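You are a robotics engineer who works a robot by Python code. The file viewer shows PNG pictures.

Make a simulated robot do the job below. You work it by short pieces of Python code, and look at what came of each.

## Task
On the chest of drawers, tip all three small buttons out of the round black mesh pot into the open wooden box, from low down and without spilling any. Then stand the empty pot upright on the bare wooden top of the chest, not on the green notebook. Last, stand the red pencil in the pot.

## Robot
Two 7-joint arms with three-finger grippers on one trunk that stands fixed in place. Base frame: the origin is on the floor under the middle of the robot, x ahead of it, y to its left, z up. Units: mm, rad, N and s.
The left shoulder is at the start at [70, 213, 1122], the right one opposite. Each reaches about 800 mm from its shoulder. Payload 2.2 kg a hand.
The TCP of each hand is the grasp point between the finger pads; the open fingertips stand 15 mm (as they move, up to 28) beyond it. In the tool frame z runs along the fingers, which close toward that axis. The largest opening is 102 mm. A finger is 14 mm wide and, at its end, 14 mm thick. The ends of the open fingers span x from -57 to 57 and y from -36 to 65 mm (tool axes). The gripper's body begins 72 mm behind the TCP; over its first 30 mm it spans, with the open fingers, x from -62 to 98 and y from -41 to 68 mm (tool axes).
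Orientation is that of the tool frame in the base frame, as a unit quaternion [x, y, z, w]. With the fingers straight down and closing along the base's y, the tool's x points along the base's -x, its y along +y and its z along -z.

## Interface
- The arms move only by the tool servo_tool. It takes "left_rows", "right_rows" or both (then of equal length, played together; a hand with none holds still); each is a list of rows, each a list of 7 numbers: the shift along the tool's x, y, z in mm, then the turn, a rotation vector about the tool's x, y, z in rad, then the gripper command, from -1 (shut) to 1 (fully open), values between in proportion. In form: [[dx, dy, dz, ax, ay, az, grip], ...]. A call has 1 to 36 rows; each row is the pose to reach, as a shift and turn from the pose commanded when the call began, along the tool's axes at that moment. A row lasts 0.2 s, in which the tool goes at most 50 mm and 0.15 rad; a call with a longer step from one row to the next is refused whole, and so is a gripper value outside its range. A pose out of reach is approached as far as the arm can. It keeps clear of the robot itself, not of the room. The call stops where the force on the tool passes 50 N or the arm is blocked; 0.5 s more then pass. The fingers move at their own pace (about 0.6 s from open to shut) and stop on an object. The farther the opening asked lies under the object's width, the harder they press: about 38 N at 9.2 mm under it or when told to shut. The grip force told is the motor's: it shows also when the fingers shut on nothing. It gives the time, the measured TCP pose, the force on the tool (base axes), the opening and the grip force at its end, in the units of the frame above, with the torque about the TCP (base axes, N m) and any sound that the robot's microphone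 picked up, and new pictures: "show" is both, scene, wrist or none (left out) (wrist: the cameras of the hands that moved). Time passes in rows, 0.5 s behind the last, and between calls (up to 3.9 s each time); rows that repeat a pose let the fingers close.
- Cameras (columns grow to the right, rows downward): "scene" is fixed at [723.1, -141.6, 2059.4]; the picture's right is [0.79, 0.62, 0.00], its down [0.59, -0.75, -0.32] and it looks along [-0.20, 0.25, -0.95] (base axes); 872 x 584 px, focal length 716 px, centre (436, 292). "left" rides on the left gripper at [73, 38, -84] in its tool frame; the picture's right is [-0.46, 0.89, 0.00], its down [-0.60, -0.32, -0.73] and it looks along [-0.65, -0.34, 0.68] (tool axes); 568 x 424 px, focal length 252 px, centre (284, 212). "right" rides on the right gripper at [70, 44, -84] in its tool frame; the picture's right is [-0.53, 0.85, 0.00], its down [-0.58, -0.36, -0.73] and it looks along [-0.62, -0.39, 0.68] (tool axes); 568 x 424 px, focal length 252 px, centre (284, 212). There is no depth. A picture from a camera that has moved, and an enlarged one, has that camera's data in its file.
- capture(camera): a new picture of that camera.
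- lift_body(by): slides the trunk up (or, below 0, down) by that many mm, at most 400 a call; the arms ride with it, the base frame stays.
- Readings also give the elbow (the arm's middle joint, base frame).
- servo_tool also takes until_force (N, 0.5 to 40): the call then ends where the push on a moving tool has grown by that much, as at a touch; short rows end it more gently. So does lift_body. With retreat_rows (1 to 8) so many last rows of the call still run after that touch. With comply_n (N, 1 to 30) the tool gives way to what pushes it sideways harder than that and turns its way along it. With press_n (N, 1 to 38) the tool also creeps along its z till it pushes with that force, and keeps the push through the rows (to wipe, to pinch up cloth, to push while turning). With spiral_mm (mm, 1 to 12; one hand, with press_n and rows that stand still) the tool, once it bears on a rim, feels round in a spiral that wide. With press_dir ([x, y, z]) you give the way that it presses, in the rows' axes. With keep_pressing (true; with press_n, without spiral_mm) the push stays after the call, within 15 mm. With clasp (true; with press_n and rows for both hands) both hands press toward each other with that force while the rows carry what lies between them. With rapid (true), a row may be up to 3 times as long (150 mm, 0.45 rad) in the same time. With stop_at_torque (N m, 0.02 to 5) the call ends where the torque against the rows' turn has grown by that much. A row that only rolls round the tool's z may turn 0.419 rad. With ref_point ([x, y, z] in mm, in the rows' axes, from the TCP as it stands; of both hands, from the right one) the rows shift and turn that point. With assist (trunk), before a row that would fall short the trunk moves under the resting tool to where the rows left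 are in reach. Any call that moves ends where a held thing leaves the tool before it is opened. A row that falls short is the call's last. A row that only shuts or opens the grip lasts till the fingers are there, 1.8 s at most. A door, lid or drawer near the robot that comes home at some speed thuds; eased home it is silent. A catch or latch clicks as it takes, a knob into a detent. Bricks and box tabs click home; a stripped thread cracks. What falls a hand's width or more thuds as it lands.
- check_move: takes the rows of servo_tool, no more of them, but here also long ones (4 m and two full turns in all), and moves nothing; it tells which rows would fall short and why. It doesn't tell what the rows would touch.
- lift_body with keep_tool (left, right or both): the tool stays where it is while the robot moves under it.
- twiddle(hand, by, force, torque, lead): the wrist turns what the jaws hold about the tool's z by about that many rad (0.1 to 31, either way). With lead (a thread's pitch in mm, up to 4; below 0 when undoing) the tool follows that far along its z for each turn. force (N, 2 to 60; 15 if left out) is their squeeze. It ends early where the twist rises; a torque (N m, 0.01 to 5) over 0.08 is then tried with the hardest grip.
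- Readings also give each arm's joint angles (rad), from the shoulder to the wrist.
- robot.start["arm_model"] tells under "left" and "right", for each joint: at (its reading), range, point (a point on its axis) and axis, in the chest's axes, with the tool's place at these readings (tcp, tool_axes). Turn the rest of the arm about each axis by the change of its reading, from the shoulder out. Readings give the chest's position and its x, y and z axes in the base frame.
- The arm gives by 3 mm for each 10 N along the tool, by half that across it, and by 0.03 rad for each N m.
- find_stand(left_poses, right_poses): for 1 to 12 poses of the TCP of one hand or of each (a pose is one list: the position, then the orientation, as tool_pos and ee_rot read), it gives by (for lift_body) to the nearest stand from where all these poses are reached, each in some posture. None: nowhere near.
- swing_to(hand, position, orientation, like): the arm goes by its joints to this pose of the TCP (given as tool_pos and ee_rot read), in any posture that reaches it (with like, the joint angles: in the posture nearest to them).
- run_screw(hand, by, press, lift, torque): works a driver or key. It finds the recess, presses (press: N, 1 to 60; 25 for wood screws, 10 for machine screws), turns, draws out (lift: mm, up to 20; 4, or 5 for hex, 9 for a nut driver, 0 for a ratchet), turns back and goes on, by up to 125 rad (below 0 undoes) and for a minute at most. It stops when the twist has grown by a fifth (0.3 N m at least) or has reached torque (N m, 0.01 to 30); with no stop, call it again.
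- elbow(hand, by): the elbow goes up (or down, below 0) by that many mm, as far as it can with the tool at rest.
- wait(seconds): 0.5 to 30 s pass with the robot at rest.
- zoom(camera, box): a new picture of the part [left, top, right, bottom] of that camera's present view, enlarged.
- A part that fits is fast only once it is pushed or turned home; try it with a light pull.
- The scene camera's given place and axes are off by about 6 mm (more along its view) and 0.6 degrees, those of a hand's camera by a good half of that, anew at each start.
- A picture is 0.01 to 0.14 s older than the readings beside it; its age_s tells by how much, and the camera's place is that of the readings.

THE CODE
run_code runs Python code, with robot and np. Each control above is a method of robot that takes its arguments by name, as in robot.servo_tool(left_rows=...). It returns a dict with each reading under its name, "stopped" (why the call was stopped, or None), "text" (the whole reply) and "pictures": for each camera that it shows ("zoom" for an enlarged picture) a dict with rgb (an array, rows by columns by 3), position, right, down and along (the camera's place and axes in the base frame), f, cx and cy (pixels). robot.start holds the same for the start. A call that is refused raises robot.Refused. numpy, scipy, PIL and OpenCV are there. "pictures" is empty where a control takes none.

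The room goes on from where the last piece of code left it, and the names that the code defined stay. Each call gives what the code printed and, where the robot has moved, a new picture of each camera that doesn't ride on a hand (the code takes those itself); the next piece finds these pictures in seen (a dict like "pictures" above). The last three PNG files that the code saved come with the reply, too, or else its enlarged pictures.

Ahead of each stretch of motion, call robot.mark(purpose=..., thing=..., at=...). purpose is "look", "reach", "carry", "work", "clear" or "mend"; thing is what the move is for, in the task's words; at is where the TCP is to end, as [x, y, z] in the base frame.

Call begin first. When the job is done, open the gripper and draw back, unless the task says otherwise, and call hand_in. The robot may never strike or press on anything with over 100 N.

Request:
begin()

```text
The code runs in /workdir/runs/start0.
clock: 0.0
left_tool_pos: [390.5, 207.9, 1290.7]
left_ee_rot: [0.0, 1.0, 0.0, 0.0]
left_wrist_force: [0.1, 0.2, 0.7]
left_ft_torque: [0.04, -0.03, 0.0]
left_width: 100.2
left_grasp_force: 0.1
left_joint angles: [2.735, 0.539, -2.091, 1.288, -0.691, 2.011, -2.457]
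left_elbow: [192.7, 348.1, 1366.2]
right_tool_pos: [336.1, -95.6, 1339.9]
right_ee_rot: [0.001, 1.0, 0.002, 0.0]
right_wrist_force: [0.0, 0.0, -0.2]
right_ft_torque: [-0.02, -0.01, -0.02]
right_width: 99.8
right_grasp_force: 0.1
right_joint angles: [2.909, 0.216, -2.203, 1.138, -0.349, 2.011, -2.375]
right_elbow: [154.3, -257.5, 1410.5]
trunk travel left (down, up): [-660.0, 280.0]
chest position: [0.8, -0.4, 1122.1]
chest axes: [[1.0, 0.0, 0.0], [0.0, 1.0, 0.0], [0.0, 0.0, 1.0]]
at 0 s; pictures: scene
```

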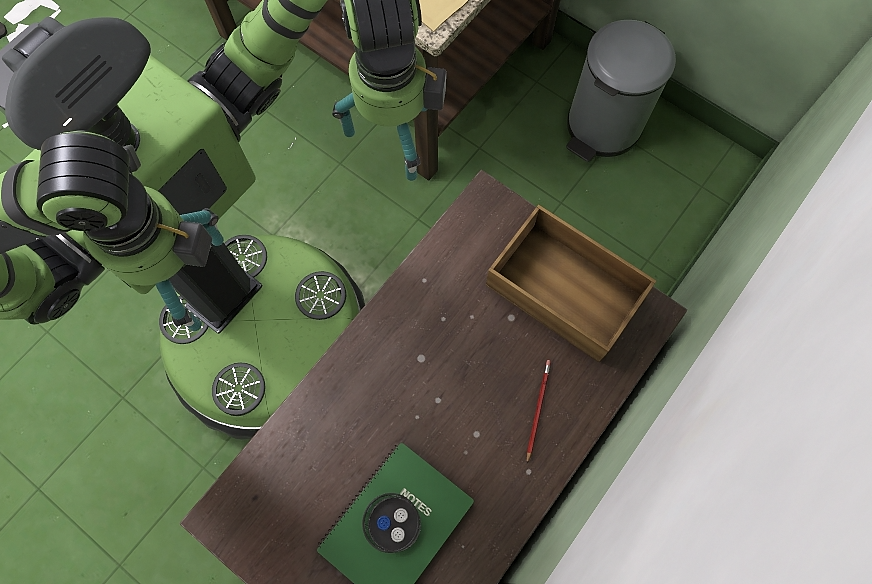

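```python
from PIL import Image
import json
s=robot.start
print(s.keys())
print(s['arm_model'])
P={}
for c in ['scene','left','right']:
    r=robot.capture(camera=c); P[c]=r['pictures'][c]
    print(c,{k:v for k,v in P[c].items() if k!='rgb'})
Image.fromarray(P['left']['rgb']).save('l.png');Image.fromarray(P['right']['rgb']).save('r.png')
z=robot.zoom(camera='scene',box=[310,430,490,584])['pictures']['zoom'];print({k:v for k,v in z.items() if k!='rgb'},z['rgb'].shape)
Zpot=z
Image.fromarray(z['rgb']).save('z.png')
```

```text
dict_keys(['stopped', 'text', 'clock', 'left_tool_pos', 'left_ee_rot', 'left_wrist_force', 'left_ft_torque', 'left_width', 'left_grasp_force', 'left_joint angles', 'left_elbow', 'right_tool_pos', 'right_ee_rot', 'right_wrist_force', 'right_ft_torque', 'right_width', 'right_grasp_force', 'right_joint angles', 'right_elbow', 'trunk travel left (down, up)', 'chest position', 'chest axes', 'pictures', 'arm_model'])
{'left': {'at': [2.73563, 0.53913, -2.09021, 1.28753, -0.69115, 2.00992, -2.4576], 'range': [[-1.15192, 2.96706], [-0.40143, 2.56563], [-2.56563, 2.56563], [0.03491, 2.51327], [-2.86234, 2.86234], [-2.00713, 2.00713], [-3.00197, 3.00197]], 'point': [[70.0, 146.2, 0.0], [70.0, 213.3, 0.0], [100.7, 259.7, 71.3], [190.3, 346.7, 243.9], [257.1, 315.9, 301.8], [389.9, 207.7, 382.4], [389.9, 207.7, 327.4]], 'axis': [[0.0, -1.0, 0.0], [-0.9187, 0.0, 0.3948], [-0.3388, -0.5135, -0.7884], [0.697, 0.4259, -0.5769], [-0.7015, 0.5718, -0.4254], [0.6318, 0.7751, 0.0], [-0.0001, 0.0001, 1.0]], 'slides': [False, False, False, False, False, False, False], 'tcp': [389.9, 207.7, 168.9], 'tool_axes': [[-1.0, -0.0001, -0.0001], [-0.0001, 1.0, -0.0001], [0.0001, -0.0001, -1.0]]}, 'right': {'at': [2.90877, 0.21694, -2.20348, 1.13726, -0.34872, 2.00992, -2.37592],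 'range': [[-1.15192, 2.96706], [-0.40143, 2.56563], [-2.56563, 2.56563], [0.03491, 2.51327], [-2.86234, 2.86234], [-2.00713, 2.00713], [-3.00197, 3.00197]], 'point': [[70.0, -146.2, 0.0], [70.0, -213.3, 0.0], [90.4, -232.8, 86.0], [155.6, -255.6, 287.5], [212.2, -215.1, 350.1], [335.9, -96.9, 431.3], [336.0, -96.7, 376.3]], 'axis': [[0.0, -1.0, 0.0], [0.973, 0.0, -0.2307], [0.2252, -0.2153, 0.9502], [-0.7554, 0.5774, 0.3099], [0.653, 0.6243, 0.4287], [-0.6914, 0.7224, 0.0012], [0.0019, 0.0036, -1.0]], 'slides': [False, False, False, False, False, False, False], 'tcp': [336.3, -96.2, 217.8], 'tool_axes': [[-1.0, 0.0023, -0.0019], [0.0023, 1.0, 0.0036], [0.0019, 0.0036, -1.0]]}}
scene {'position': array([ 723.1, -141.6, 2059.4]), 'right': array([0.7869, 0.6171, 0.    ]), 'down': array([ 0.5851, -0.746 , -0.318 ]), 'along': array([-0.1962,  0.2503, -0.9481]), 'f': 716.0, 'cx': 436.0, 'cy': 292.0, 'age_s': 0.032}
left {'position': array([ 315.1,  246.8, 1376.1]), 'right': array([4.645e-01, 8.856e-01, 6.000e-04]), 'down': array([ 0.6046, -0.3176,  0.7304]), 'along': array([ 0.6471, -0.3389, -0.683 ]), 'f': 252.4, 'cx': 284.0, 'cy': 212.0, 'age_s': 0.023}
right {'position': array([ 265. ,  -53.1, 1424.6]), 'right': array([0.5365, 0.8439, 0.0039]), 'down': array([ 0.5755, -0.3692,  0.7297]), 'along': array([ 0.6172, -0.3893, -0.6838]), 'f': 252.4, 'cx': 284.0, 'cy': 212.0, 'age_s': 0.049}
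{'position': array([ 723.1, -141.6, 2059.4]), 'right': array([0.7869, 0.6171, 0.    ]), 'down': array([ 0.5851, -0.746 , -0.318 ]), 'along': array([-0.1962,  0.2503, -0.9481]), 'f': 2715.0, 'cx': 572.5, 'cy': -523.3, 'age_s': 0.032} (584, 872, 3)
at 0 s; pictures: l.png, r.png, z.png
```

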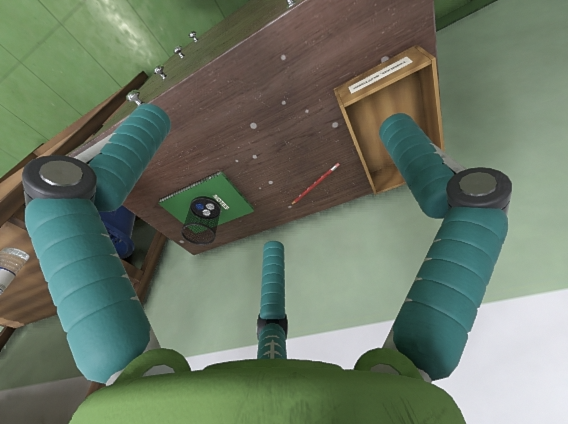

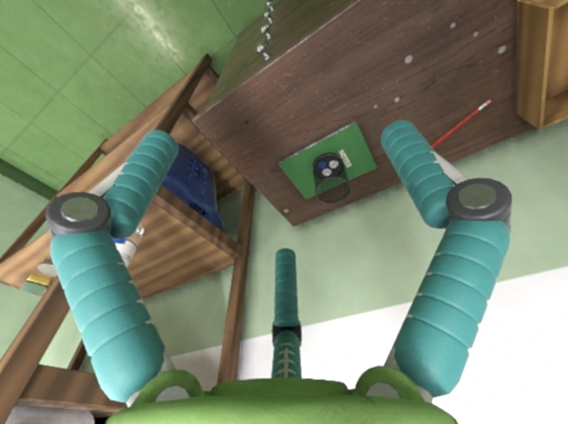

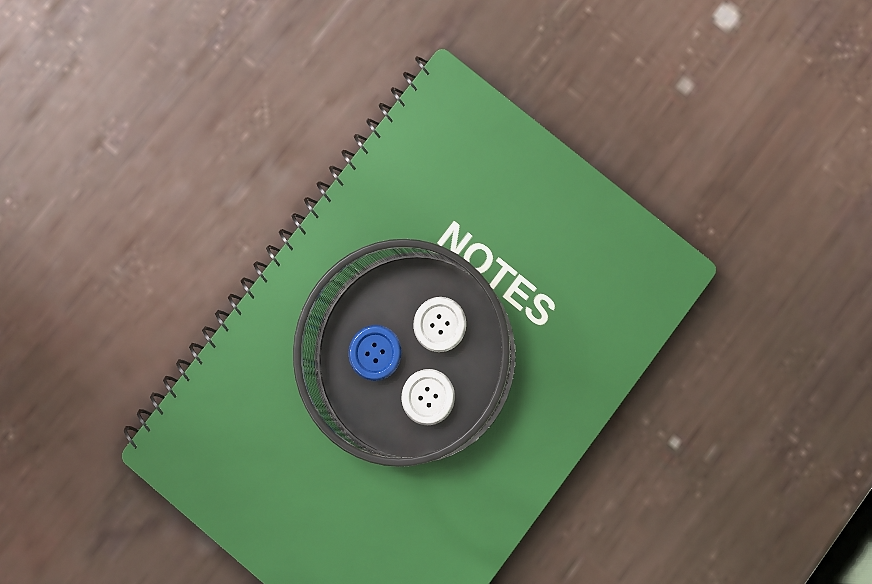

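```python
def zm(cam,box,name):
    z=robot.zoom(camera=cam,box=box)['pictures']['zoom']
    Image.fromarray(z['rgb']).save(name); print(name,z['rgb'].shape,z['f'],z['cx'],z['cy']); return z
ZLpot=zm('left',[150,160,270,250],'a.png')
ZRpot=zm('right',[270,115,390,205],'b.png')
ZLbox=zm('left',[270,30,500,220],'c.png')
```

```text
a.png (424, 568, 3) 1189.2 632.6 245.0
b.png (424, 568, 3) 1189.2 67.3 457.0
c.png (424, 568, 3) 563.3 58.6 406.1
at 0 s; pictures: a.png, b.png, c.png
```

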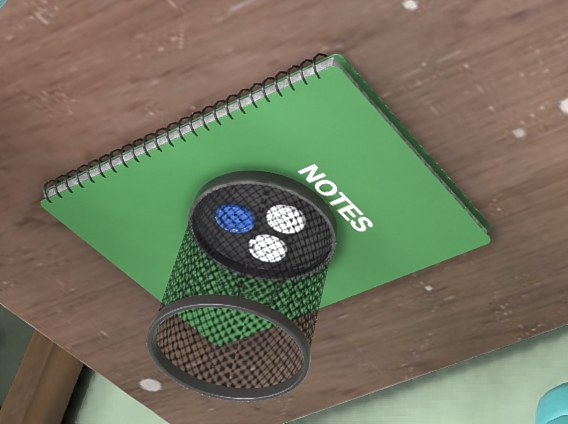

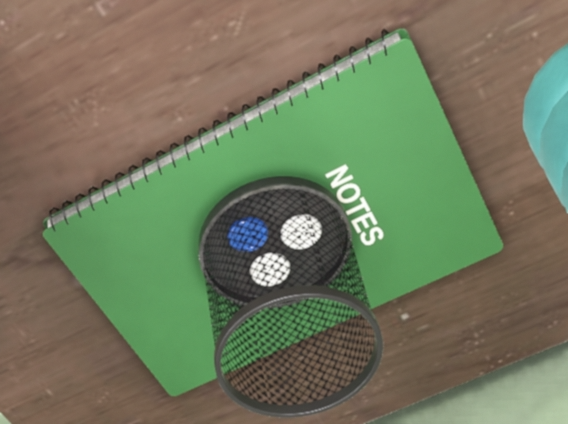

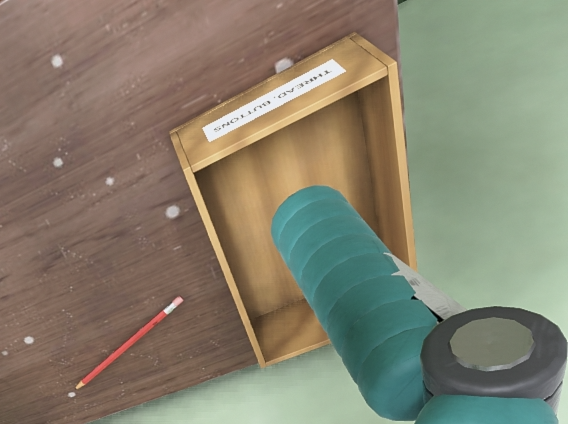

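```python
Zbox=zm('scene',[460,190,700,370],'a2.png')
Zpen=zm('scene',[450,345,630,480],'b2.png')
ZRpen=zm('right',[390,0,568,160],'c2.png')
```

```text
a2.png (584, 872, 3) 2322.9 -31.2 330.9
b2.png (584, 872, 3) 3097.2 -13.9 -229.3
c2.png (424, 568, 3) 669.0 -184.6 561.8
at 0 s; pictures: a2.png, b2.png, c2.png
```

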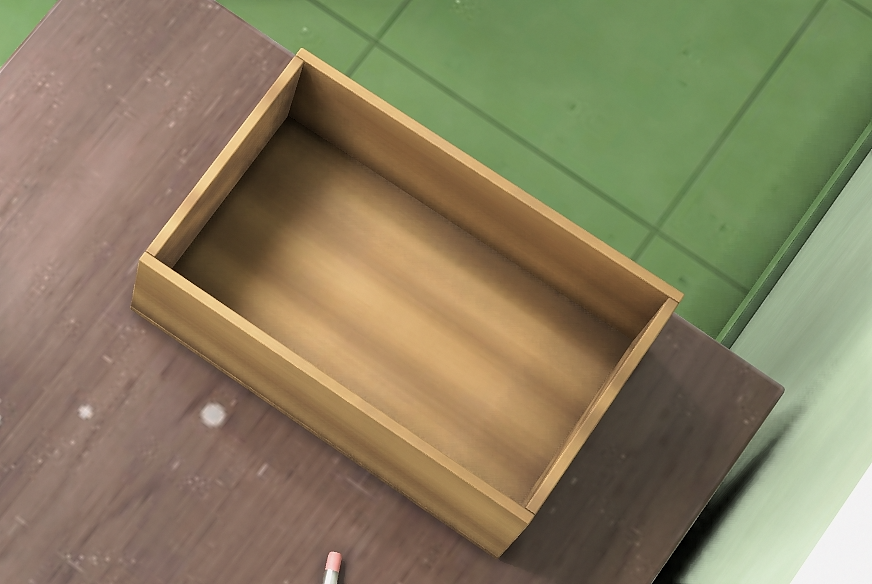

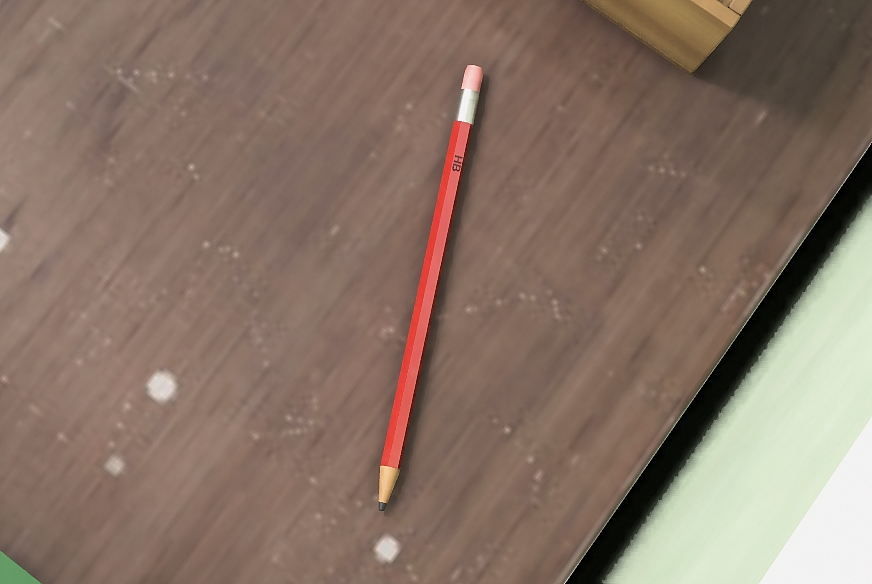

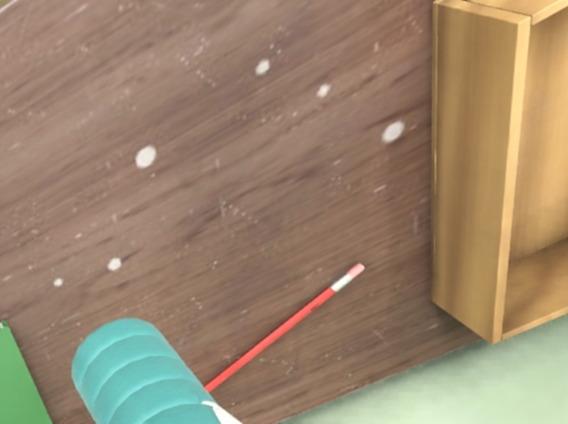

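```python
def ray(p,u,v):
    d=p['along']+p['right']*(u-p['cx'])/p['f']+p['down']*(v-p['cy'])/p['f']
    return np.array(p['position'],float),d/np.linalg.norm(d)
def tri(*obs):
    A=np.zeros((3,3));b=np.zeros(3);R=[ray(*o) for o in obs]
    for o,d in R:
        M=np.eye(3)-np.outer(d,d);A+=M;b+=M@o
    x=np.linalg.solve(A,b)
    return x.round(1),[round(float(np.linalg.norm(np.cross(x-o,d))),1) for o,d in R]
def onz(p,u,v,z):
    o,d=ray(p,u,v);return (o+d*(z-o[2])/d[2]).round(1)
def proj(p,x):
    q=np.array(x,float)-p['position'];w=q@p['along']
    return np.stack([p['cx']+p['f']*(q@p['right'])/w,p['cy']+p['f']*(q@p['down'])/w],-1)
F={
'blue':[(Zpot,374.5,352.5),(ZLpot,234,218),(ZRpot,248,234)],
'w1':[(Zpot,439.5,324),(ZLpot,286,219),(ZRpot,301,231)],
'w2':[(Zpot,428,397),(ZLpot,267,248),(ZRpot,270,270)],
'nbNE':[(Zpot,718,268),(ZLpot,491,240),(ZRpot,504,248)],
'nbSW':[(Zpot,120,456),(ZLpot,40,203),(ZRpot,42,233)],
'eraser':[(Zpen,474,66),(ZLbox,182,299),(ZRpen,363,266)],
'tip':[(Zpen,381,511),(ZLbox,75,389)],
'spotA':[(Zbox,213,414),(ZLbox,173,212),(ZRpen,393,131)],
'spotB':[(Zbox,85,411),(ZLbox,109,181),(ZRpen,323.5,90)],
'spotC':[(Zpen,161,386),(ZLbox,29,340),(ZRpen,114.5,264)],
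'box_near_right_top':[(Zbox,140,259),(ZLbox,184,170),(ZRpen,520,17)],
'box_far_right_top':[(Zbox,528,523),(ZLbox,261,367),(ZRpen,493,343)],
'box_near_left_top':[(Zbox,301,48),(ZLbox,396,63)],
'box_near_right_bot':[(Zbox,131,307),(ZLbox,169,133),(ZRpen,434,3)],
'box_far_right_bot':[(Zbox,500,558),(ZRpen,432,300)],
}
for k,v in F.items(): print(k,tri(*v), tri(*v[1:]) if len(v)==3 else '')
```

```text
blue (array([ 647.4, -181.1,  894.2]), [3.8, 5.8, 3.8]) (array([ 635.4, -173.6,  908.7]), [1.0, 1.0])
w1 (array([ 661.8, -155.9,  893.6]), [3.3, 5.1, 3.7]) (array([ 650.5, -149.6,  906.9]), [0.7, 0.7])
w2 (array([ 675.8, -181.1,  894.6]), [3.5, 5.5, 3.5]) (array([ 663.9, -174.2,  908. ]), [1.0, 1.0])
nbNE (array([739.2, -66.7, 885.3]), [2.5, 4.3, 3.9]) (array([727.2, -62.5, 897.7]), [1.0, 1.0])
nbSW (array([ 590.3, -276.9,  888. ]), [4.7, 6.3, 2.9]) (array([ 579.7, -267.4,  902.7]), [1.2, 1.2])
eraser (array([702. , 196. , 876.6]), [3.6, 1.4, 4.3]) (array([694.5, 196.3, 885.7]), [0.9, 0.9])
tip (array([773.3,  31.7, 874. ]), [1.3, 1.3]) 
spotA (array([606.6, 220.4, 868.8]), [4.2, 1.9, 4.7]) (array([600.1, 220.3, 879.1]), [1.3, 1.3])
spotB (array([551. , 179.1, 869. ]), [4.2, 3.4, 5.3]) (array([543.8, 179.2, 881.8]), [1.9, 1.9])
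spotC (array([664.3,  25.1, 838.5]), [15.9, 32.5, 44.7]) (array([615.3,  34.2, 901.6]), [33.3, 33.3])
box_near_right_top (array([534.6, 243.3, 942.5]), [5.4, 1.4, 5.6]) (array([528.5, 243.1, 952.9]), [0.6, 0.6])
box_far_right_top (array([769.7, 247.6, 945.9]), [3.8, 1.3, 4.1]) (array([762.8, 247.6, 952.5]), [1.3, 1.3])
box_near_left_top (array([531.9, 393.7, 934.5]), [3.8, 3.8]) 
box_near_right_bot (array([535.3, 241.8, 869.9]), [4.7, 2.8, 5.2]) (array([529.3, 241.2, 881.6]), [1.8, 1.8])
box_far_right_bot (array([772. , 248. , 872.2]), [3.4, 3.4])
at 0 s; pictures: none, as the robot has not moved
```

```python
ZS1=zm('scene',[330,250,660,490],'a.png')
ZL1=zm('left',[220,40,400,220],'b.png')
ZR1=zm('right',[350,0,530,135],'c.png')
```

```text
a.png (584, 872, 3) 1742.2 292.4 102.2
b.png (424, 568, 3) 594.6 222.8 405.2
c.png (424, 568, 3) 792.8 -206.0 665.8
at 0 s; pictures: a.png, b.png, c.png
```

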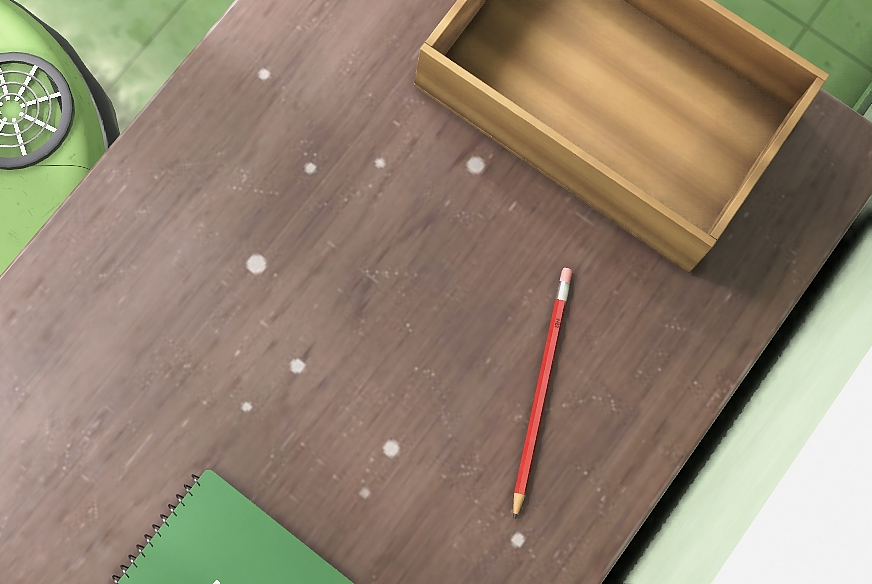

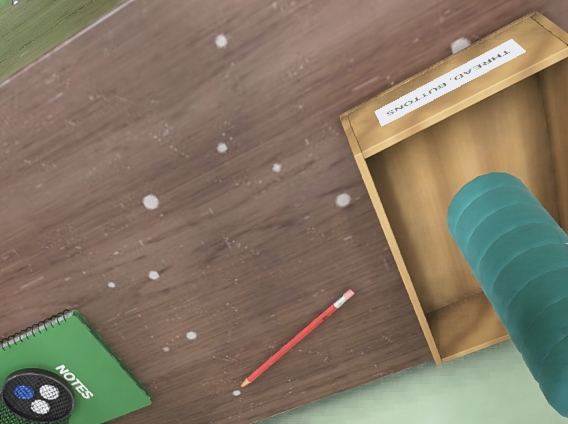

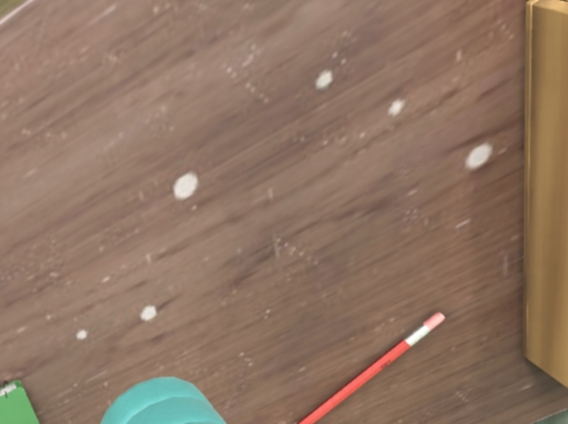

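```python
from scipy.optimize import least_squares
from scipy.spatial.transform import Rotation as Rot, Slerp
for z,c in [(Zpot,'scene'),(Zbox,'scene'),(Zpen,'scene'),(ZS1,'scene'),(P['scene'],'scene'),(ZLpot,'left'),(ZLbox,'left'),(ZL1,'left'),(P['left'],'left'),(ZRpot,'right'),(ZRpen,'right'),(ZR1,'right'),(P['right'],'right')]: z['cam']=c
def cen(p,u,v,r=13):
    g=p['rgb'].astype(float)[:,:,1:].mean(2);u=int(u);v=int(v)
    w=g[v-r:v+r+1,u-r:u+r+1];bg=np.median(np.r_[w[0],w[-1],w[:,0],w[:,-1]]);m=w>(bg+w.max())/2
    yy,xx=np.nonzero(m);return (p,u-r+xx.mean()+.5,v-r+yy.mean()+.5)
F.pop('spotC')
F['spotA']=[cen(ZS1,476,165),cen(ZL1,343,200),cen(ZR1,478,156,18)]
F['spotB']=[cen(ZS1,380,163),cen(ZL1,277,168),cen(ZR1,396,107)]
F['spotC']=[cen(ZS1,310,168),cen(ZL1,222,148),cen(ZR1,324,79)]
F['spotD']=[cen(ZS1,256,264),cen(ZL1,151,202),cen(ZR1,186,186,18)]
F['spotE']=[cen(ZS1,297,366),cen(ZL1,154,275),cen(ZR1,149,313)]
F['spotF']=[cen(ZS1,246,406),cen(ZL1,112,285),cen(ZR1,82,335)]
F['spotG']=[cen(ZS1,391,448),cen(ZL1,191,335)]
F['spotH']=[cen(ZS1,517,540),cen(ZL1,236,393,5)]
F['spotI']=[cen(ZS1,264,74),cen(ZL1,221,41)]
F['spotNR']=[(P['scene'],181,523.5),(P['right'],192,121)]
cams=['scene','left','right']
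CAL={c:np.zeros(6) for c in cams}
def corr(p,cal=None):
    c=(cal or CAL)[p['cam']]
    M=np.stack([p['right'],p['down'],p['along']],1)
    M2=M@Rot.from_rotvec(c[3:]).as_matrix()
    q=dict(p);q['position']=p['position']+M@c[:3];q['right'],q['down'],q['along']=M2.T
    return q
def BA(F,zfix=None):
    keys=list(F)
    x0=np.r_[np.zeros(18),875,np.concatenate([tri(*F[k])[0] for k in keys])]
    def res(x):
        cal={c:x[6*i:6*i+6] for i,c in enumerate(cams)};r=[]
        r+=list(cal['scene']/np.array([3.5,3.5,6,.006,.006,.006]))
        for c in cams[1:]: r+=list(cal[c]/np.array([2,2,3,.0035,.0035,.0035]))
        for i,k in enumerate(keys):
            X=x[19+3*i:22+3*i]
            for p,u,v in F[k]:
                s=0.5 if k.startswith('spot') and k!='spotNR' else 1.5
                r+=list((proj(corr(p,cal),X)-[u,v])/s)
            if k.startswith('spot'): r.append((X[2]-x[18])/0.2)
        if zfix: r.append((x[18]-zfix)/0.5)
        return np.array(r)
    o=least_squares(res,x0,x_scale='jac')
    C=np.linalg.inv(o.jac.T@o.jac);sd=np.sqrt(np.diag(C))
    for i,c in enumerate(cams): CAL[c]=o.x[6*i:6*i+6];print(c,CAL[c].round(4))
    print('z',o.x[18],sd[18],'cost',o.cost,len(o.fun)-len(o.x))
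    pts={k:o.x[19+3*i:22+3*i] for i,k in enumerate(keys)}
    for i,k in enumerate(keys): print(k,pts[k].round(1),sd[19+3*i:22+3*i].round(1))
    return pts
np.set_printoptions(suppress=True,linewidth=160)
pts=BA(F)
```

```text
scene [-0.7585 -2.5483 -3.2307  0.0099 -0.0021  0.0052]
left [0.1263 0.6037 3.6534 0.0015 0.0038 0.0017]
right [-0.25   -0.5438 -1.5161  0.0022  0.0015  0.0003]
z 882.7813168807124 4.14116454630167 cost 10.747894720391608 61
blue [ 639.2 -173.3  903. ] [2.9 2.5 4.2]
w1 [ 653.3 -148.5  902.6] [3.  2.4 4.2]
w2 [ 667.2 -173.4  903.1] [3.  2.5 4.2]
nbNE [729.8 -60.6 894.3] [3.3 2.2 4.3]
nbSW [ 582.9 -267.6  896.9] [2.7 2.9 4.2]
eraser [692.6 198.2 887.9] [3.1 2.2 4.4]
tip [762.3  38.5 886.2] [3.5 2.1 4.9]
spotA [598.4 221.4 882.7] [2.7 2.1 4.1]
spotB [544.1 181.4 882.8] [2.4 2.  4.1]
box_near_right_top [527.4 244.4 954.9] [2.4 2.2 3.8]
box_far_right_top [760.6 249.1 954.8] [3.4 2.4 4. ]
box_near_left_top [524.5 390.5 956.7] [2.5 2.8 4.1]
box_near_right_bot [528.3 242.7 884.4] [2.5 2.3 4.4]
box_far_right_bot [762.2 250.  881.2] [3.6 2.5 4.8]
spotC [507.5 148.2 882.8] [2.3 1.9 4.1]
spotD [520.6  70.  882.8] [2.3 1.8 4.1]
spotE [586.7  31.2 882.8] [2.6 1.9 4.1]
spotF [576.8 -11.8 882.8] [2.6 2.  4.1]
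spotG [670.5  25.7 882.8] [3.  2.  4.1]
spotH [772.2  29.1 882.8] [3.5 2.1 4.1]
spotI [438.  183.8 882.8] [2.1 2.  4.2]
spotNR [ 386.2 -370.9  882.8] [3.  4.  4.1]
at 0 s; pictures: none, as the robot has not moved
```

```python
from PIL import ImageDraw
def fitcirc(obs,x0):
    def res(x):
        r=[]
        for p,L in obs:
            q=corr(p)
            for u,v in L:
                o,d=ray(q,u,v);X=o+d*(x[2]-o[2])/d[2];r.append(np.hypot(*(X[:2]-x[:2]))-x[3])
        return r
    o=least_squares(res,x0);return o.x.round(1),np.round(o.fun,1)
rim=fitcirc([(Zpot,[(293,356),(403,239),(513,350),(403,466),(325,274),(325,433)]),(ZLpot,[(148,338),(215,296),(311,358),(243,402)]),(ZRpot,[(215,360),(305,285),(383,342),(292,417)])],[650,-170,1000,42]);print(rim)
base=fitcirc([(ZLpot,[(248,170),(200,187),(300,182)]),(ZRpot,[(282,176),(215,208),(335,194)])],[650,-170,897,40]);print(base)
for nm,uv in dict(NL=(482,170),FL=(686,309),NR=(181,523),Fmid=(500,583)).items(): print(nm,onz(corr(P['scene']),*uv,883))
print('FR',onz(corr(P['right']),294,225,883))
for uv in [(140,259),(528,523),(683,294),(301,48),(156,257),(526,507),(668,298),(303,63)]: print('box',onz(corr(Zbox),*uv,955))
print('floor',[onz(corr(Zbox),288,117,z) for z in (885,890,895)])
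print('nb',[onz(corr(ZRpot),*uv,896) for uv in [(42,233),(410,38),(504,248),(172,398)]])
def circ(c,r,n=60):
    t=np.linspace(0,2*np.pi,n);return np.array(c)+np.stack([r*np.cos(t),r*np.sin(t),0*t],1)
def over(p,curves,name):
    im=Image.fromarray(p['rgb']).copy();d=ImageDraw.Draw(im)
    for c in curves:
        for u,v in proj(corr(p),c): d.ellipse([u-1,v-1,u+1,v+1],fill=(255,0,255))
    im.save(name)
for p,n in [(Zpot,'a.png'),(ZLpot,'b.png'),(ZRpot,'c.png')]:
    over(p,[circ(rim[0][:3],rim[0][3]),circ([*rim[0][:2],896],39)],n)
```

```text
(array([ 653.9, -163.5,  991.8,   41.7]), array([-0.1, -1.3, -0.6, -0.9, -0.6, -0.7, -1. ,  2.3, -0.5,  3.1, -0.8,  2.1, -1.4,  0.5]))
(array([ 652.6, -163.3,  899.1,   40.3]), array([ 0.1,  0.6,  0.2, -0.3, -0.5, -0.1]))
NL [387.8 420.5 883. ]
FL [827.8 419.5 883. ]
NR [ 386.4 -369.4  883. ]
Fmid [ 833.6 -132.5  883. ]
FR [ 822.6 -364.6  883. ]
box [528.  243.9 955. ]
box [760.7 249.1 955. ]
box [756.9 397.3 955. ]
box [524.3 391.6 955. ]
box [533.8 249.8 955. ]
box [755.5 255.3 955. ]
box [752.  390.8 955. ]
box [530.2 385.1 955. ]
floor [array([530.5, 386.2, 885. ]), array([531.3, 384. , 890. ]), array([532.1, 381.7, 895. ])]
nb [array([ 583.2, -268.3,  896. ]), array([583.2, -60.1, 896. ]), array([728.1, -60.4, 896. ]), array([ 729.9, -268.7,  896. ])]
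at 0 s; pictures: a.png, b.png, c.png
```

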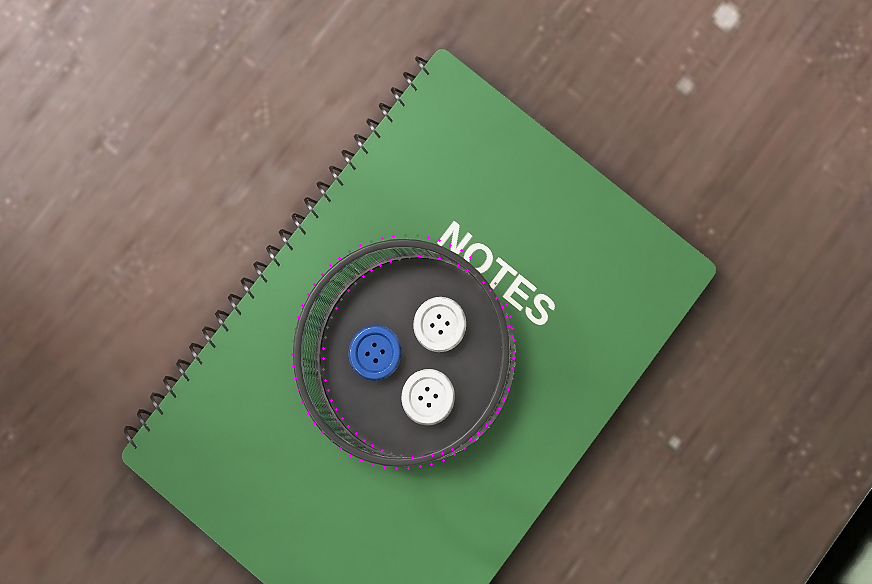

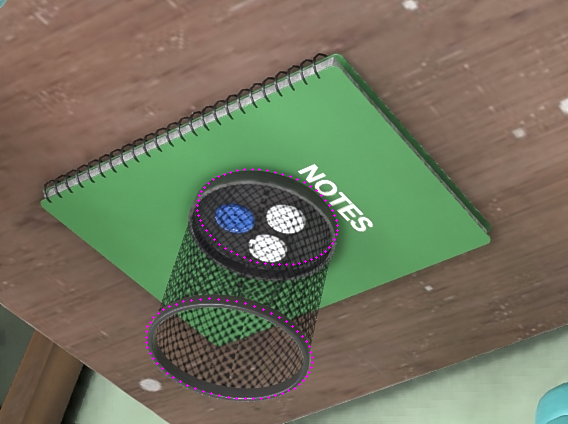

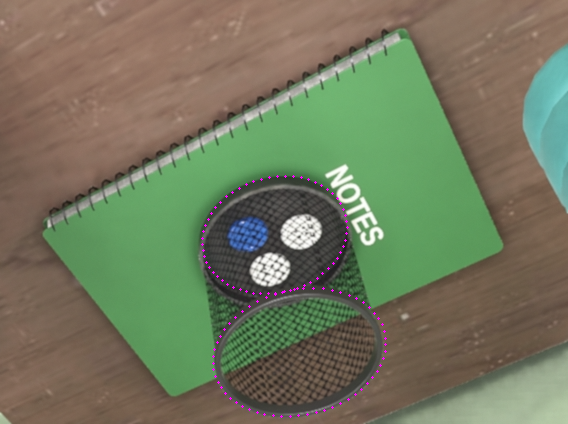

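```python
ZF1=zm('left',[10,80,230,245],'a.png')
ZF2=zm('left',[200,230,360,380],'b.png')
ZF3=zm('scene',[300,50,500,190],'c.png')
ZF1['cam']=ZF2['cam']='left';ZF3['cam']='scene'
```

```text
a.png (424, 568, 3) 648.7 705.4 339.2
b.png (424, 568, 3) 713.5 295.3 -50.9
c.png (584, 872, 3) 2986.6 586.2 1009.5
at 0 s; pictures: a.png, b.png, c.png
```

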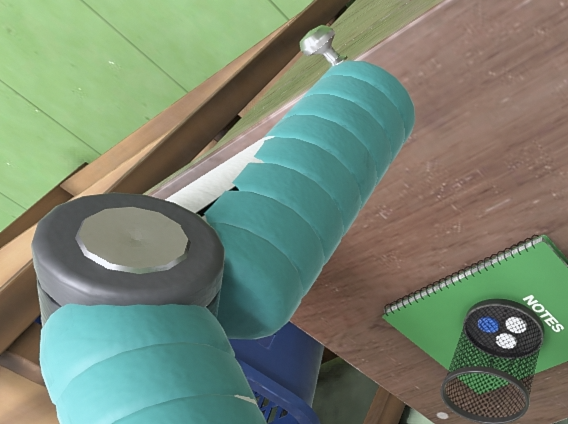

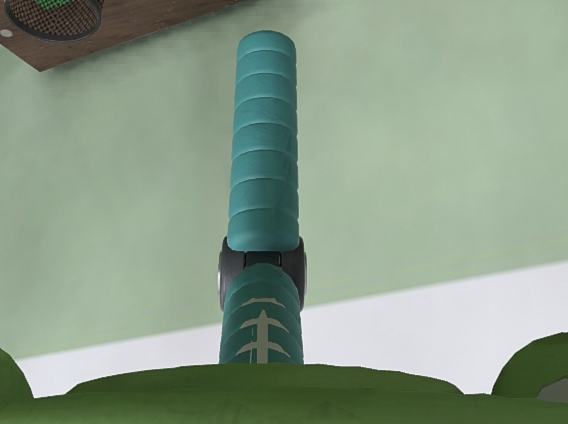

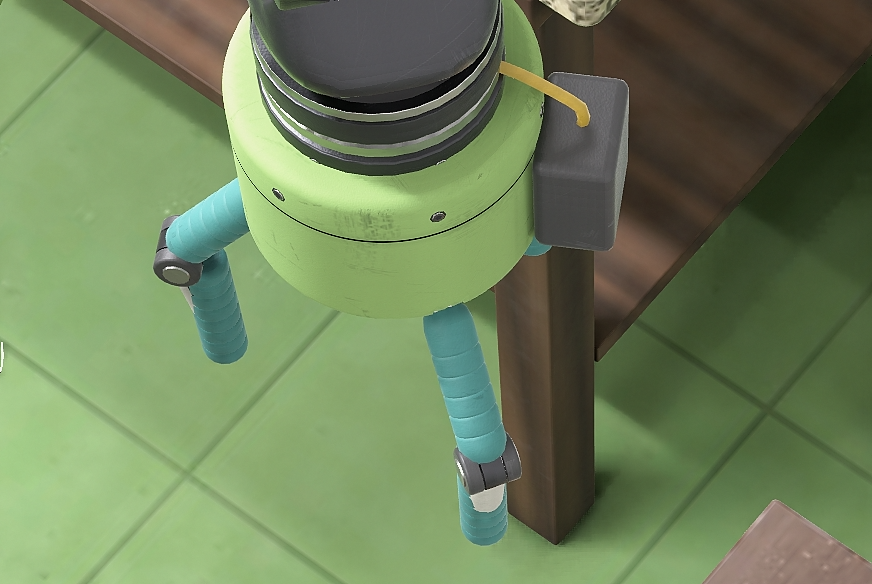

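```python
Rl=Rot.from_quat(s['left_ee_rot']).as_matrix();pl=np.array(s['left_tool_pos'])
def totool(X): return (Rl.T@(np.array(X)-pl)).round(1)
def inplane(p,u,v,ang,off=0):
    o,d=ray(corr(p),u,v);o=Rl.T@(o-pl);d=Rl.T@d
    e=np.array([np.cos(ang),np.sin(ang),0]);n=np.array([-e[1],e[0],0])
    X=o+d*(off-o@n)/(d@n);return round(X@e,1),round(X[2],1)
a=np.radians(-30)
print('knuckle',inplane(ZF1,132,238,a,10),inplane(ZF1,33,245,a,9),inplane(ZF1,224,255,a,9))
for uv in [(385,72),(345,60),(414,110),(280,335),(235,190),(300,110)]: print(uv,inplane(ZF1,*uv,a))
print('prox',inplane(P['left'],120,365,a),inplane(P['left'],68,215,a))
print('scene knuckle',inplane(ZF3,175,273,a,-10),inplane(ZF3,226,355,a))
def ring(c,r,n=40): return circ(c,r,n)
cur=[]
for an in (-30,90,210):
    e=np.array([np.cos(np.radians(an)),np.sin(np.radians(an)),0])*57.1
    for z,r in [(8,7),(13,4.9),(15,.1),(-28,7)]: cur.append(pl+ring(e+[0,0,z],r)@Rl.T)
cur+=[pl+ring([0,0,z],41,80)@Rl.T for z in (-72,-120)]
over(ZF1,cur[:12],'a.png');over(ZF2,cur[:12],'b.png');over(ZF3,cur,'c.png')
```

```text
knuckle (np.float64(68.2), np.float64(-36.0)) (np.float64(73.5), np.float64(-39.5)) (np.float64(62.0), np.float64(-33.4))
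(385, 72) (np.float64(62.7), np.float64(22.7))
(345, 60) (np.float64(68.2), np.float64(20.6))
(414, 110) (np.float64(56.2), np.float64(16.6))
(280, 335) (np.float64(55.7), np.float64(-33.8))
(235, 190) (np.float64(68.0), np.float64(-15.7))
(300, 110) (np.float64(68.4), np.float64(4.0))
prox (np.float64(40.7), np.float64(-70.5)) (np.float64(64.8), np.float64(-40.0))
scene knuckle (np.float64(72.2), np.float64(-34.9)) (np.float64(66.2), np.float64(23.8))
at 0 s; pictures: a.png, b.png, c.png
```

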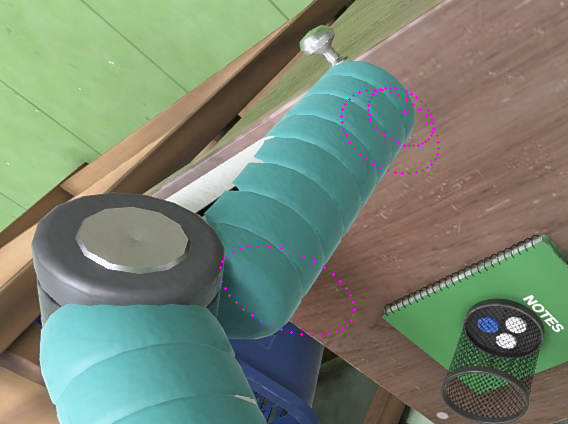

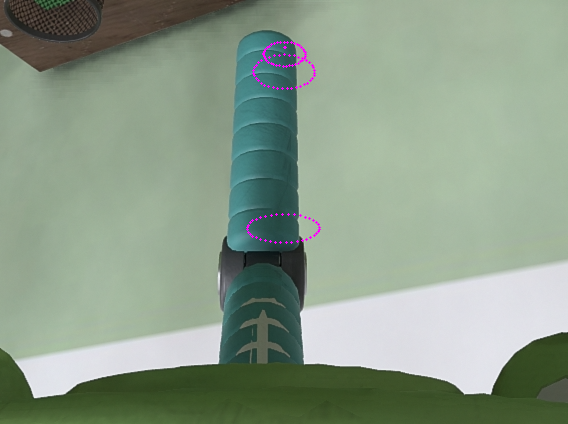

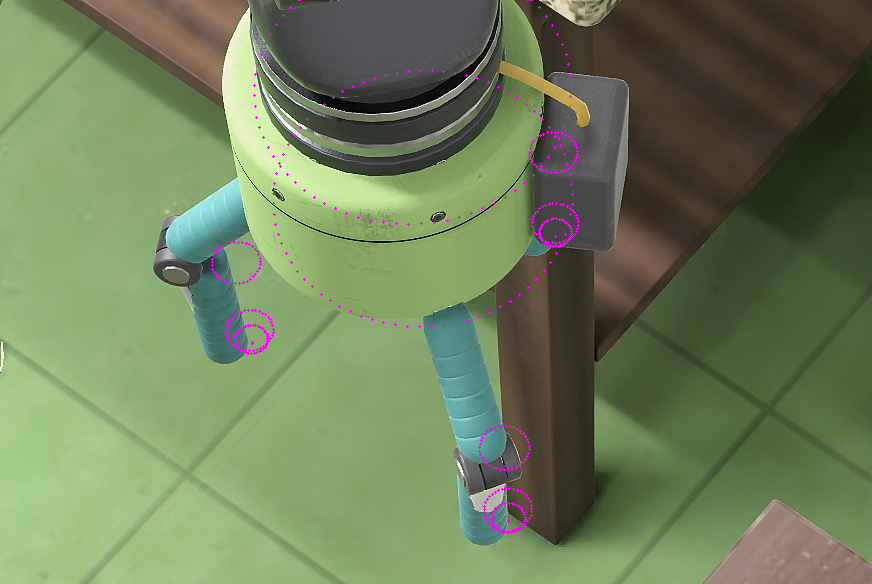

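```python
ZF4=zm('left',[340,85,560,250],'a.png');ZF4['cam']='left'
ZG1=zm('right',[20,100,240,265],'b.png');ZG4=zm('right',[340,95,560,260],'c.png');ZG2=zm('right',[210,235,370,385],'d.png')
for z in (ZG1,ZG4,ZG2): z['cam']='right'
ZG3=zm('scene',[90,190,290,345],'e.png');ZG3['cam']='scene'
Image.fromarray(np.vstack([np.hstack([ZF4['rgb'],ZG1['rgb']]),np.hstack([ZG4['rgb'],ZG2['rgb']])])).save('f.png')
Rr=Rot.from_quat(s['right_ee_rot']).as_matrix();pr=np.array(s['right_tool_pos'])
for p,R_,p_ in [(P['left'],Rl,pl),(ZF4,Rl,pl),(P['right'],Rr,pr),(ZG1,Rr,pr)]:
    print(R_.T@(p['position']-p_),R_.T@p['right'],R_.T@p['along'])
print(s['left_ee_rot'],s['right_ee_rot'])
```

```text
a.png (424, 568, 3) 648.7 -142.6 326.4
b.png (424, 568, 3) 648.7 679.7 287.8
c.png (424, 568, 3) 648.7 -142.6 300.7
d.png (424, 568, 3) 713.5 267.0 -65.0
e.png (584, 872, 3) 2697.5 1362.9 384.3
[ 75.4  38.9 -85.4] [-0.4645  0.8856 -0.0006] [-0.6471 -0.3389  0.683 ]
[ 75.4  38.9 -85.4] [-0.4645  0.8856 -0.0006] [-0.6471 -0.3389  0.683 ]
[ 71.18519617  42.69617402 -84.52960765] [-0.53481112  0.84498016 -0.00052224] [-0.6179801  -0.3907969   0.68223981]
[ 71.18519617  42.69617402 -84.52960765] [-0.53481112  0.84498016 -0.00052224] [-0.6179801  -0.3907969   0.68223981]
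[0.0, 1.0, 0.0, 0.0] [0.001, 1.0, 0.002, 0.0]
at 0 s; pictures: d.png, e.png, f.png
```

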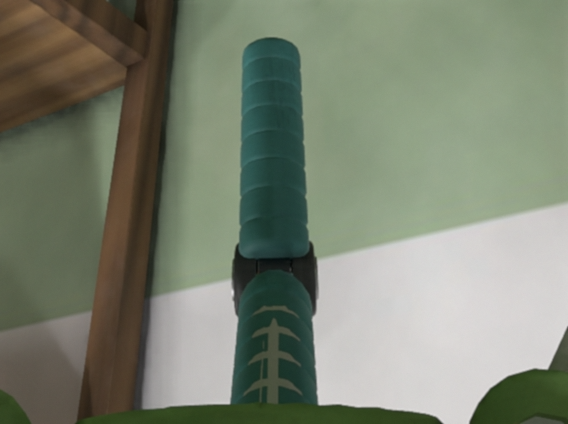

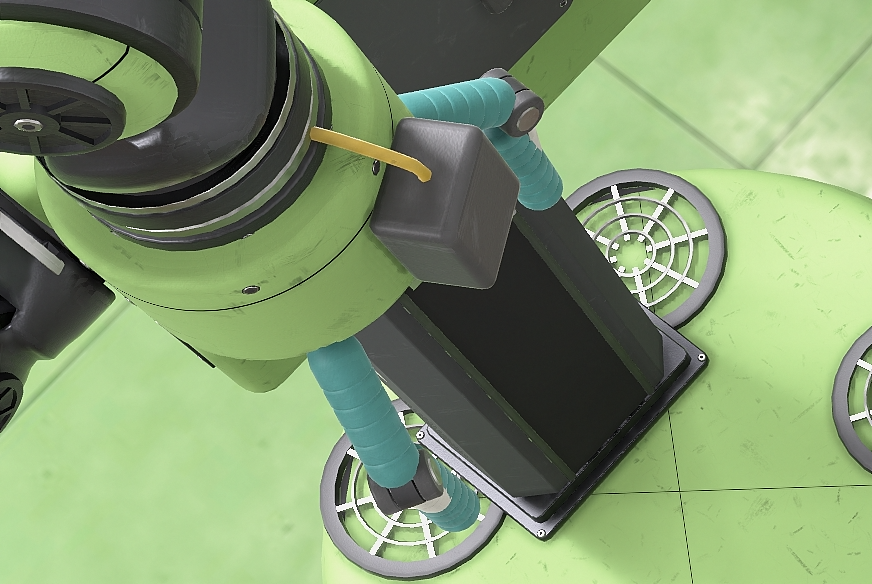

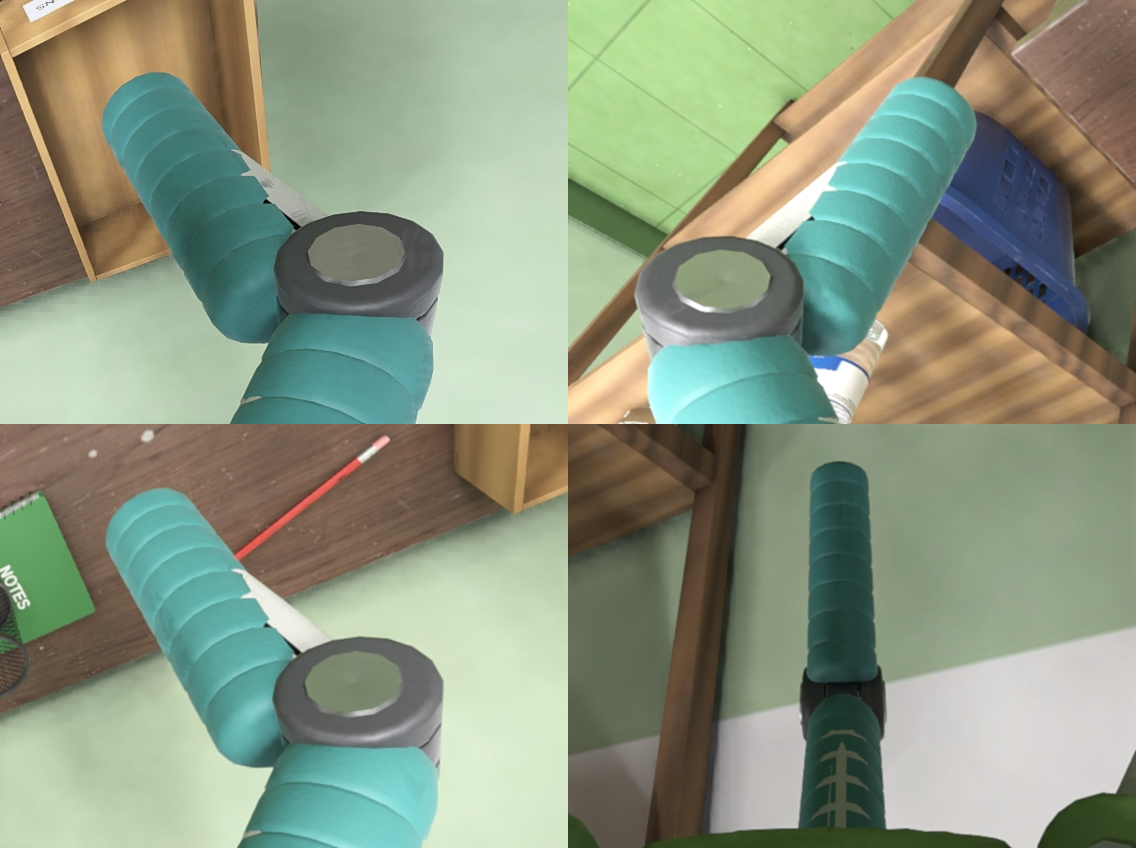

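```python
T0={'left':(Rl,pl),'right':(Rr,pr)}
KN=[(ZF1,'left',-30,1,132,238),(ZF4,'left',90,-1,356,253),(ZF2,'left',210,1,219,277),(ZF2,'left',210,-1,306,277),
(ZG1,'right',-30,1,154,279),(ZG4,'right',90,-1,354,259),(ZG2,'right',210,1,233,282),(ZG2,'right',210,-1,317,282),
(ZF3,'left',-30,-1,175,273),(ZF3,'left',210,1,459,468),(ZG3,'right',90,1,528,118),(ZG3,'right',210,-1,434,474)]
TP=[(ZF1,'left',-30,373,101),(ZF4,'left',90,146,115),(ZF2,'left',210,266,58),(ZG1,'right',-30,362,120),(ZG4,'right',90,151,108),(ZG2,'right',210,271,66),
(ZF3,'left',-30,224,341),(ZF3,'left',210,484,522),(ZG3,'right',90,538,185),(ZG3,'right',210,454,507)]
def fpt(an,r,z,h=0):
    a=np.radians(an);return np.array([r*np.cos(a)-h*np.sin(a),r*np.sin(a)+h*np.cos(a),z])
def BA(F,zfix=None,show=True):
    keys=list(F);N=24
    x0=np.r_[np.concatenate([CAL[c] for c in cams]),880,68,-36,10,58,9,np.concatenate([tri(*F[k])[0] for k in keys])]
    def res(x):
        cal={c:x[6*i:6*i+6] for i,c in enumerate(cams)};r=[];cache={}
        def cp(p):
            if id(p) not in cache: cache[id(p)]=corr(p,cal)
            return cache[id(p)]
        r+=list(cal['scene']/np.array([5,5,8,.008,.008,.008]))
        for c in cams[1:]: r+=list(cal[c]/np.array([3,3,4,.005,.005,.005]))
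        for p,h,an,sd,u,v in KN:
            R_,p_=T0[h];r+=list((proj(cp(p),p_+R_@fpt(an,x[19],x[20],sd*x[21]))-[u,v])/(3))
        for p,h,an,u,v in TP:
            R_,p_=T0[h];r+=list((proj(cp(p),p_+R_@fpt(an,x[22],x[23]))-[u,v])/4)
        r+=[(x[22]-57.3)/.7,(x[23]-9.5)/1.5]
        for i,k in enumerate(keys):
            X=x[N+3*i:N+3+3*i]
            for p,u,v in F[k]:
                s_=0.7 if k.startswith('spot') and k!='spotNR' else 1.5
                r+=list((proj(cp(p),X)-[u,v])/s_/p.get('sig',1))
            if k.startswith('spot'): r.append((X[2]-x[18])/0.2)
        if zfix: r.append((x[18]-zfix)/0.5)
        return np.array(r)
    o=least_squares(res,x0,x_scale='jac')
    C=np.linalg.inv(o.jac.T@o.jac);sd=np.sqrt(np.diag(C))
    for i,c in enumerate(cams): CAL[c]=o.x[6*i:6*i+6];print(c,CAL[c].round(4))
    print('z',o.x[18],sd[18],'fing',o.x[19:24].round(1),'cost',o.cost,len(o.fun)-len(o.x))
    if show: print(o.fun[18:18+46].round(1))
    pts={k:o.x[N+3*i:N+3+3*i] for i,k in enumerate(keys)}
    for i,k in enumerate(keys):
        if not k.startswith('spot'): print(k,pts[k].round(1),sd[N+3*i:N+3+3*i].round(1))
    return pts
pts=BA(F)
rim=fitcirc([(Zpot,[(293,356),(403,239),(513,350),(403,466),(325,274),(325,433)]),(ZLpot,[(148,338),(215,296),(311,358),(243,402)]),(ZRpot,[(215,360),(305,285),(383,342),(292,417)])],[650,-170,1000,42]);print(rim)
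base=fitcirc([(ZLpot,[(248,170),(200,187),(300,182)]),(ZRpot,[(282,176),(215,208),(335,194)])],[650,-170,897,40]);print(base)
```

```text
scene [ 7.5701 -2.6697 -5.342   0.0108 -0.0043  0.0087]
left [3.7979 4.4381 2.9189 0.007  0.0058 0.0052]
right [ 2.903  -2.6827 -1.9012  0.0003  0.002   0.0048]
z 881.3730031580646 2.5504820714260497 fing [ 64.9 -37.2   8.5  57.8  10. ] cost 21.727561242084438 102
[ 0.  -0.2  0.3  0.2 -0.  -0.5  0.  -0.3 -0.6  0.6 -0.  -0.   0.1 -0.1  0.5 -0.7  0.4  0.3  0.5  0.6 -0.6  0.4  0.3 -1.  -1.3  1.7  0.5  0.4  0.4 -1.   0.2
 -0.1  0.2 -0.   0.3 -1.6  0.5 -0.2  0.5 -0.5 -0.3  0.6  0.1  0.3  0.6  0.3]
blue [ 642.2 -170.   901. ] [1.5 1.2 2.7]
w1 [ 656.3 -145.1  900.7] [1.5 1.2 2.7]
w2 [ 670.3 -170.2  901.1] [1.6 1.2 2.8]
nbNE [733.4 -57.1 892.6] [1.7 1.1 2.8]
nbSW [ 585.4 -264.5  894.6] [1.5 1.5 2.8]
eraser [696.8 202.4 886.9] [1.6 1.1 3. ]
tip [766.2  42.2 884.4] [1.8 1.1 3.6]
box_near_right_top [531.3 249.3 953.6] [1.1 1.  2.6]
box_far_right_top [765.2 253.2 954.2] [1.7 1.2 2.8]
box_near_left_top [528.9 396.3 955.5] [1.2 1.5 3. ]
box_near_right_bot [532.1 247.6 882.9] [1.3 1.2 3. ]
box_far_right_bot [766.5 253.9 880.9] [1.8 1.5 3.5]
(array([ 657. , -160.3,  990.2,   41.8]), array([-0.4, -1.1, -0.2, -0.9, -0.7, -1. , -0.8,  1.9, -0.7,  3. , -0.4,  2.5, -1.6,  0.4]))
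(array([ 655.6, -160.1,  897.2,   40.4]), array([ 0.1,  0.6,  0.3, -0.3, -0.5, -0.1]))
at 0 s; pictures: none, as the robot has not moved
```

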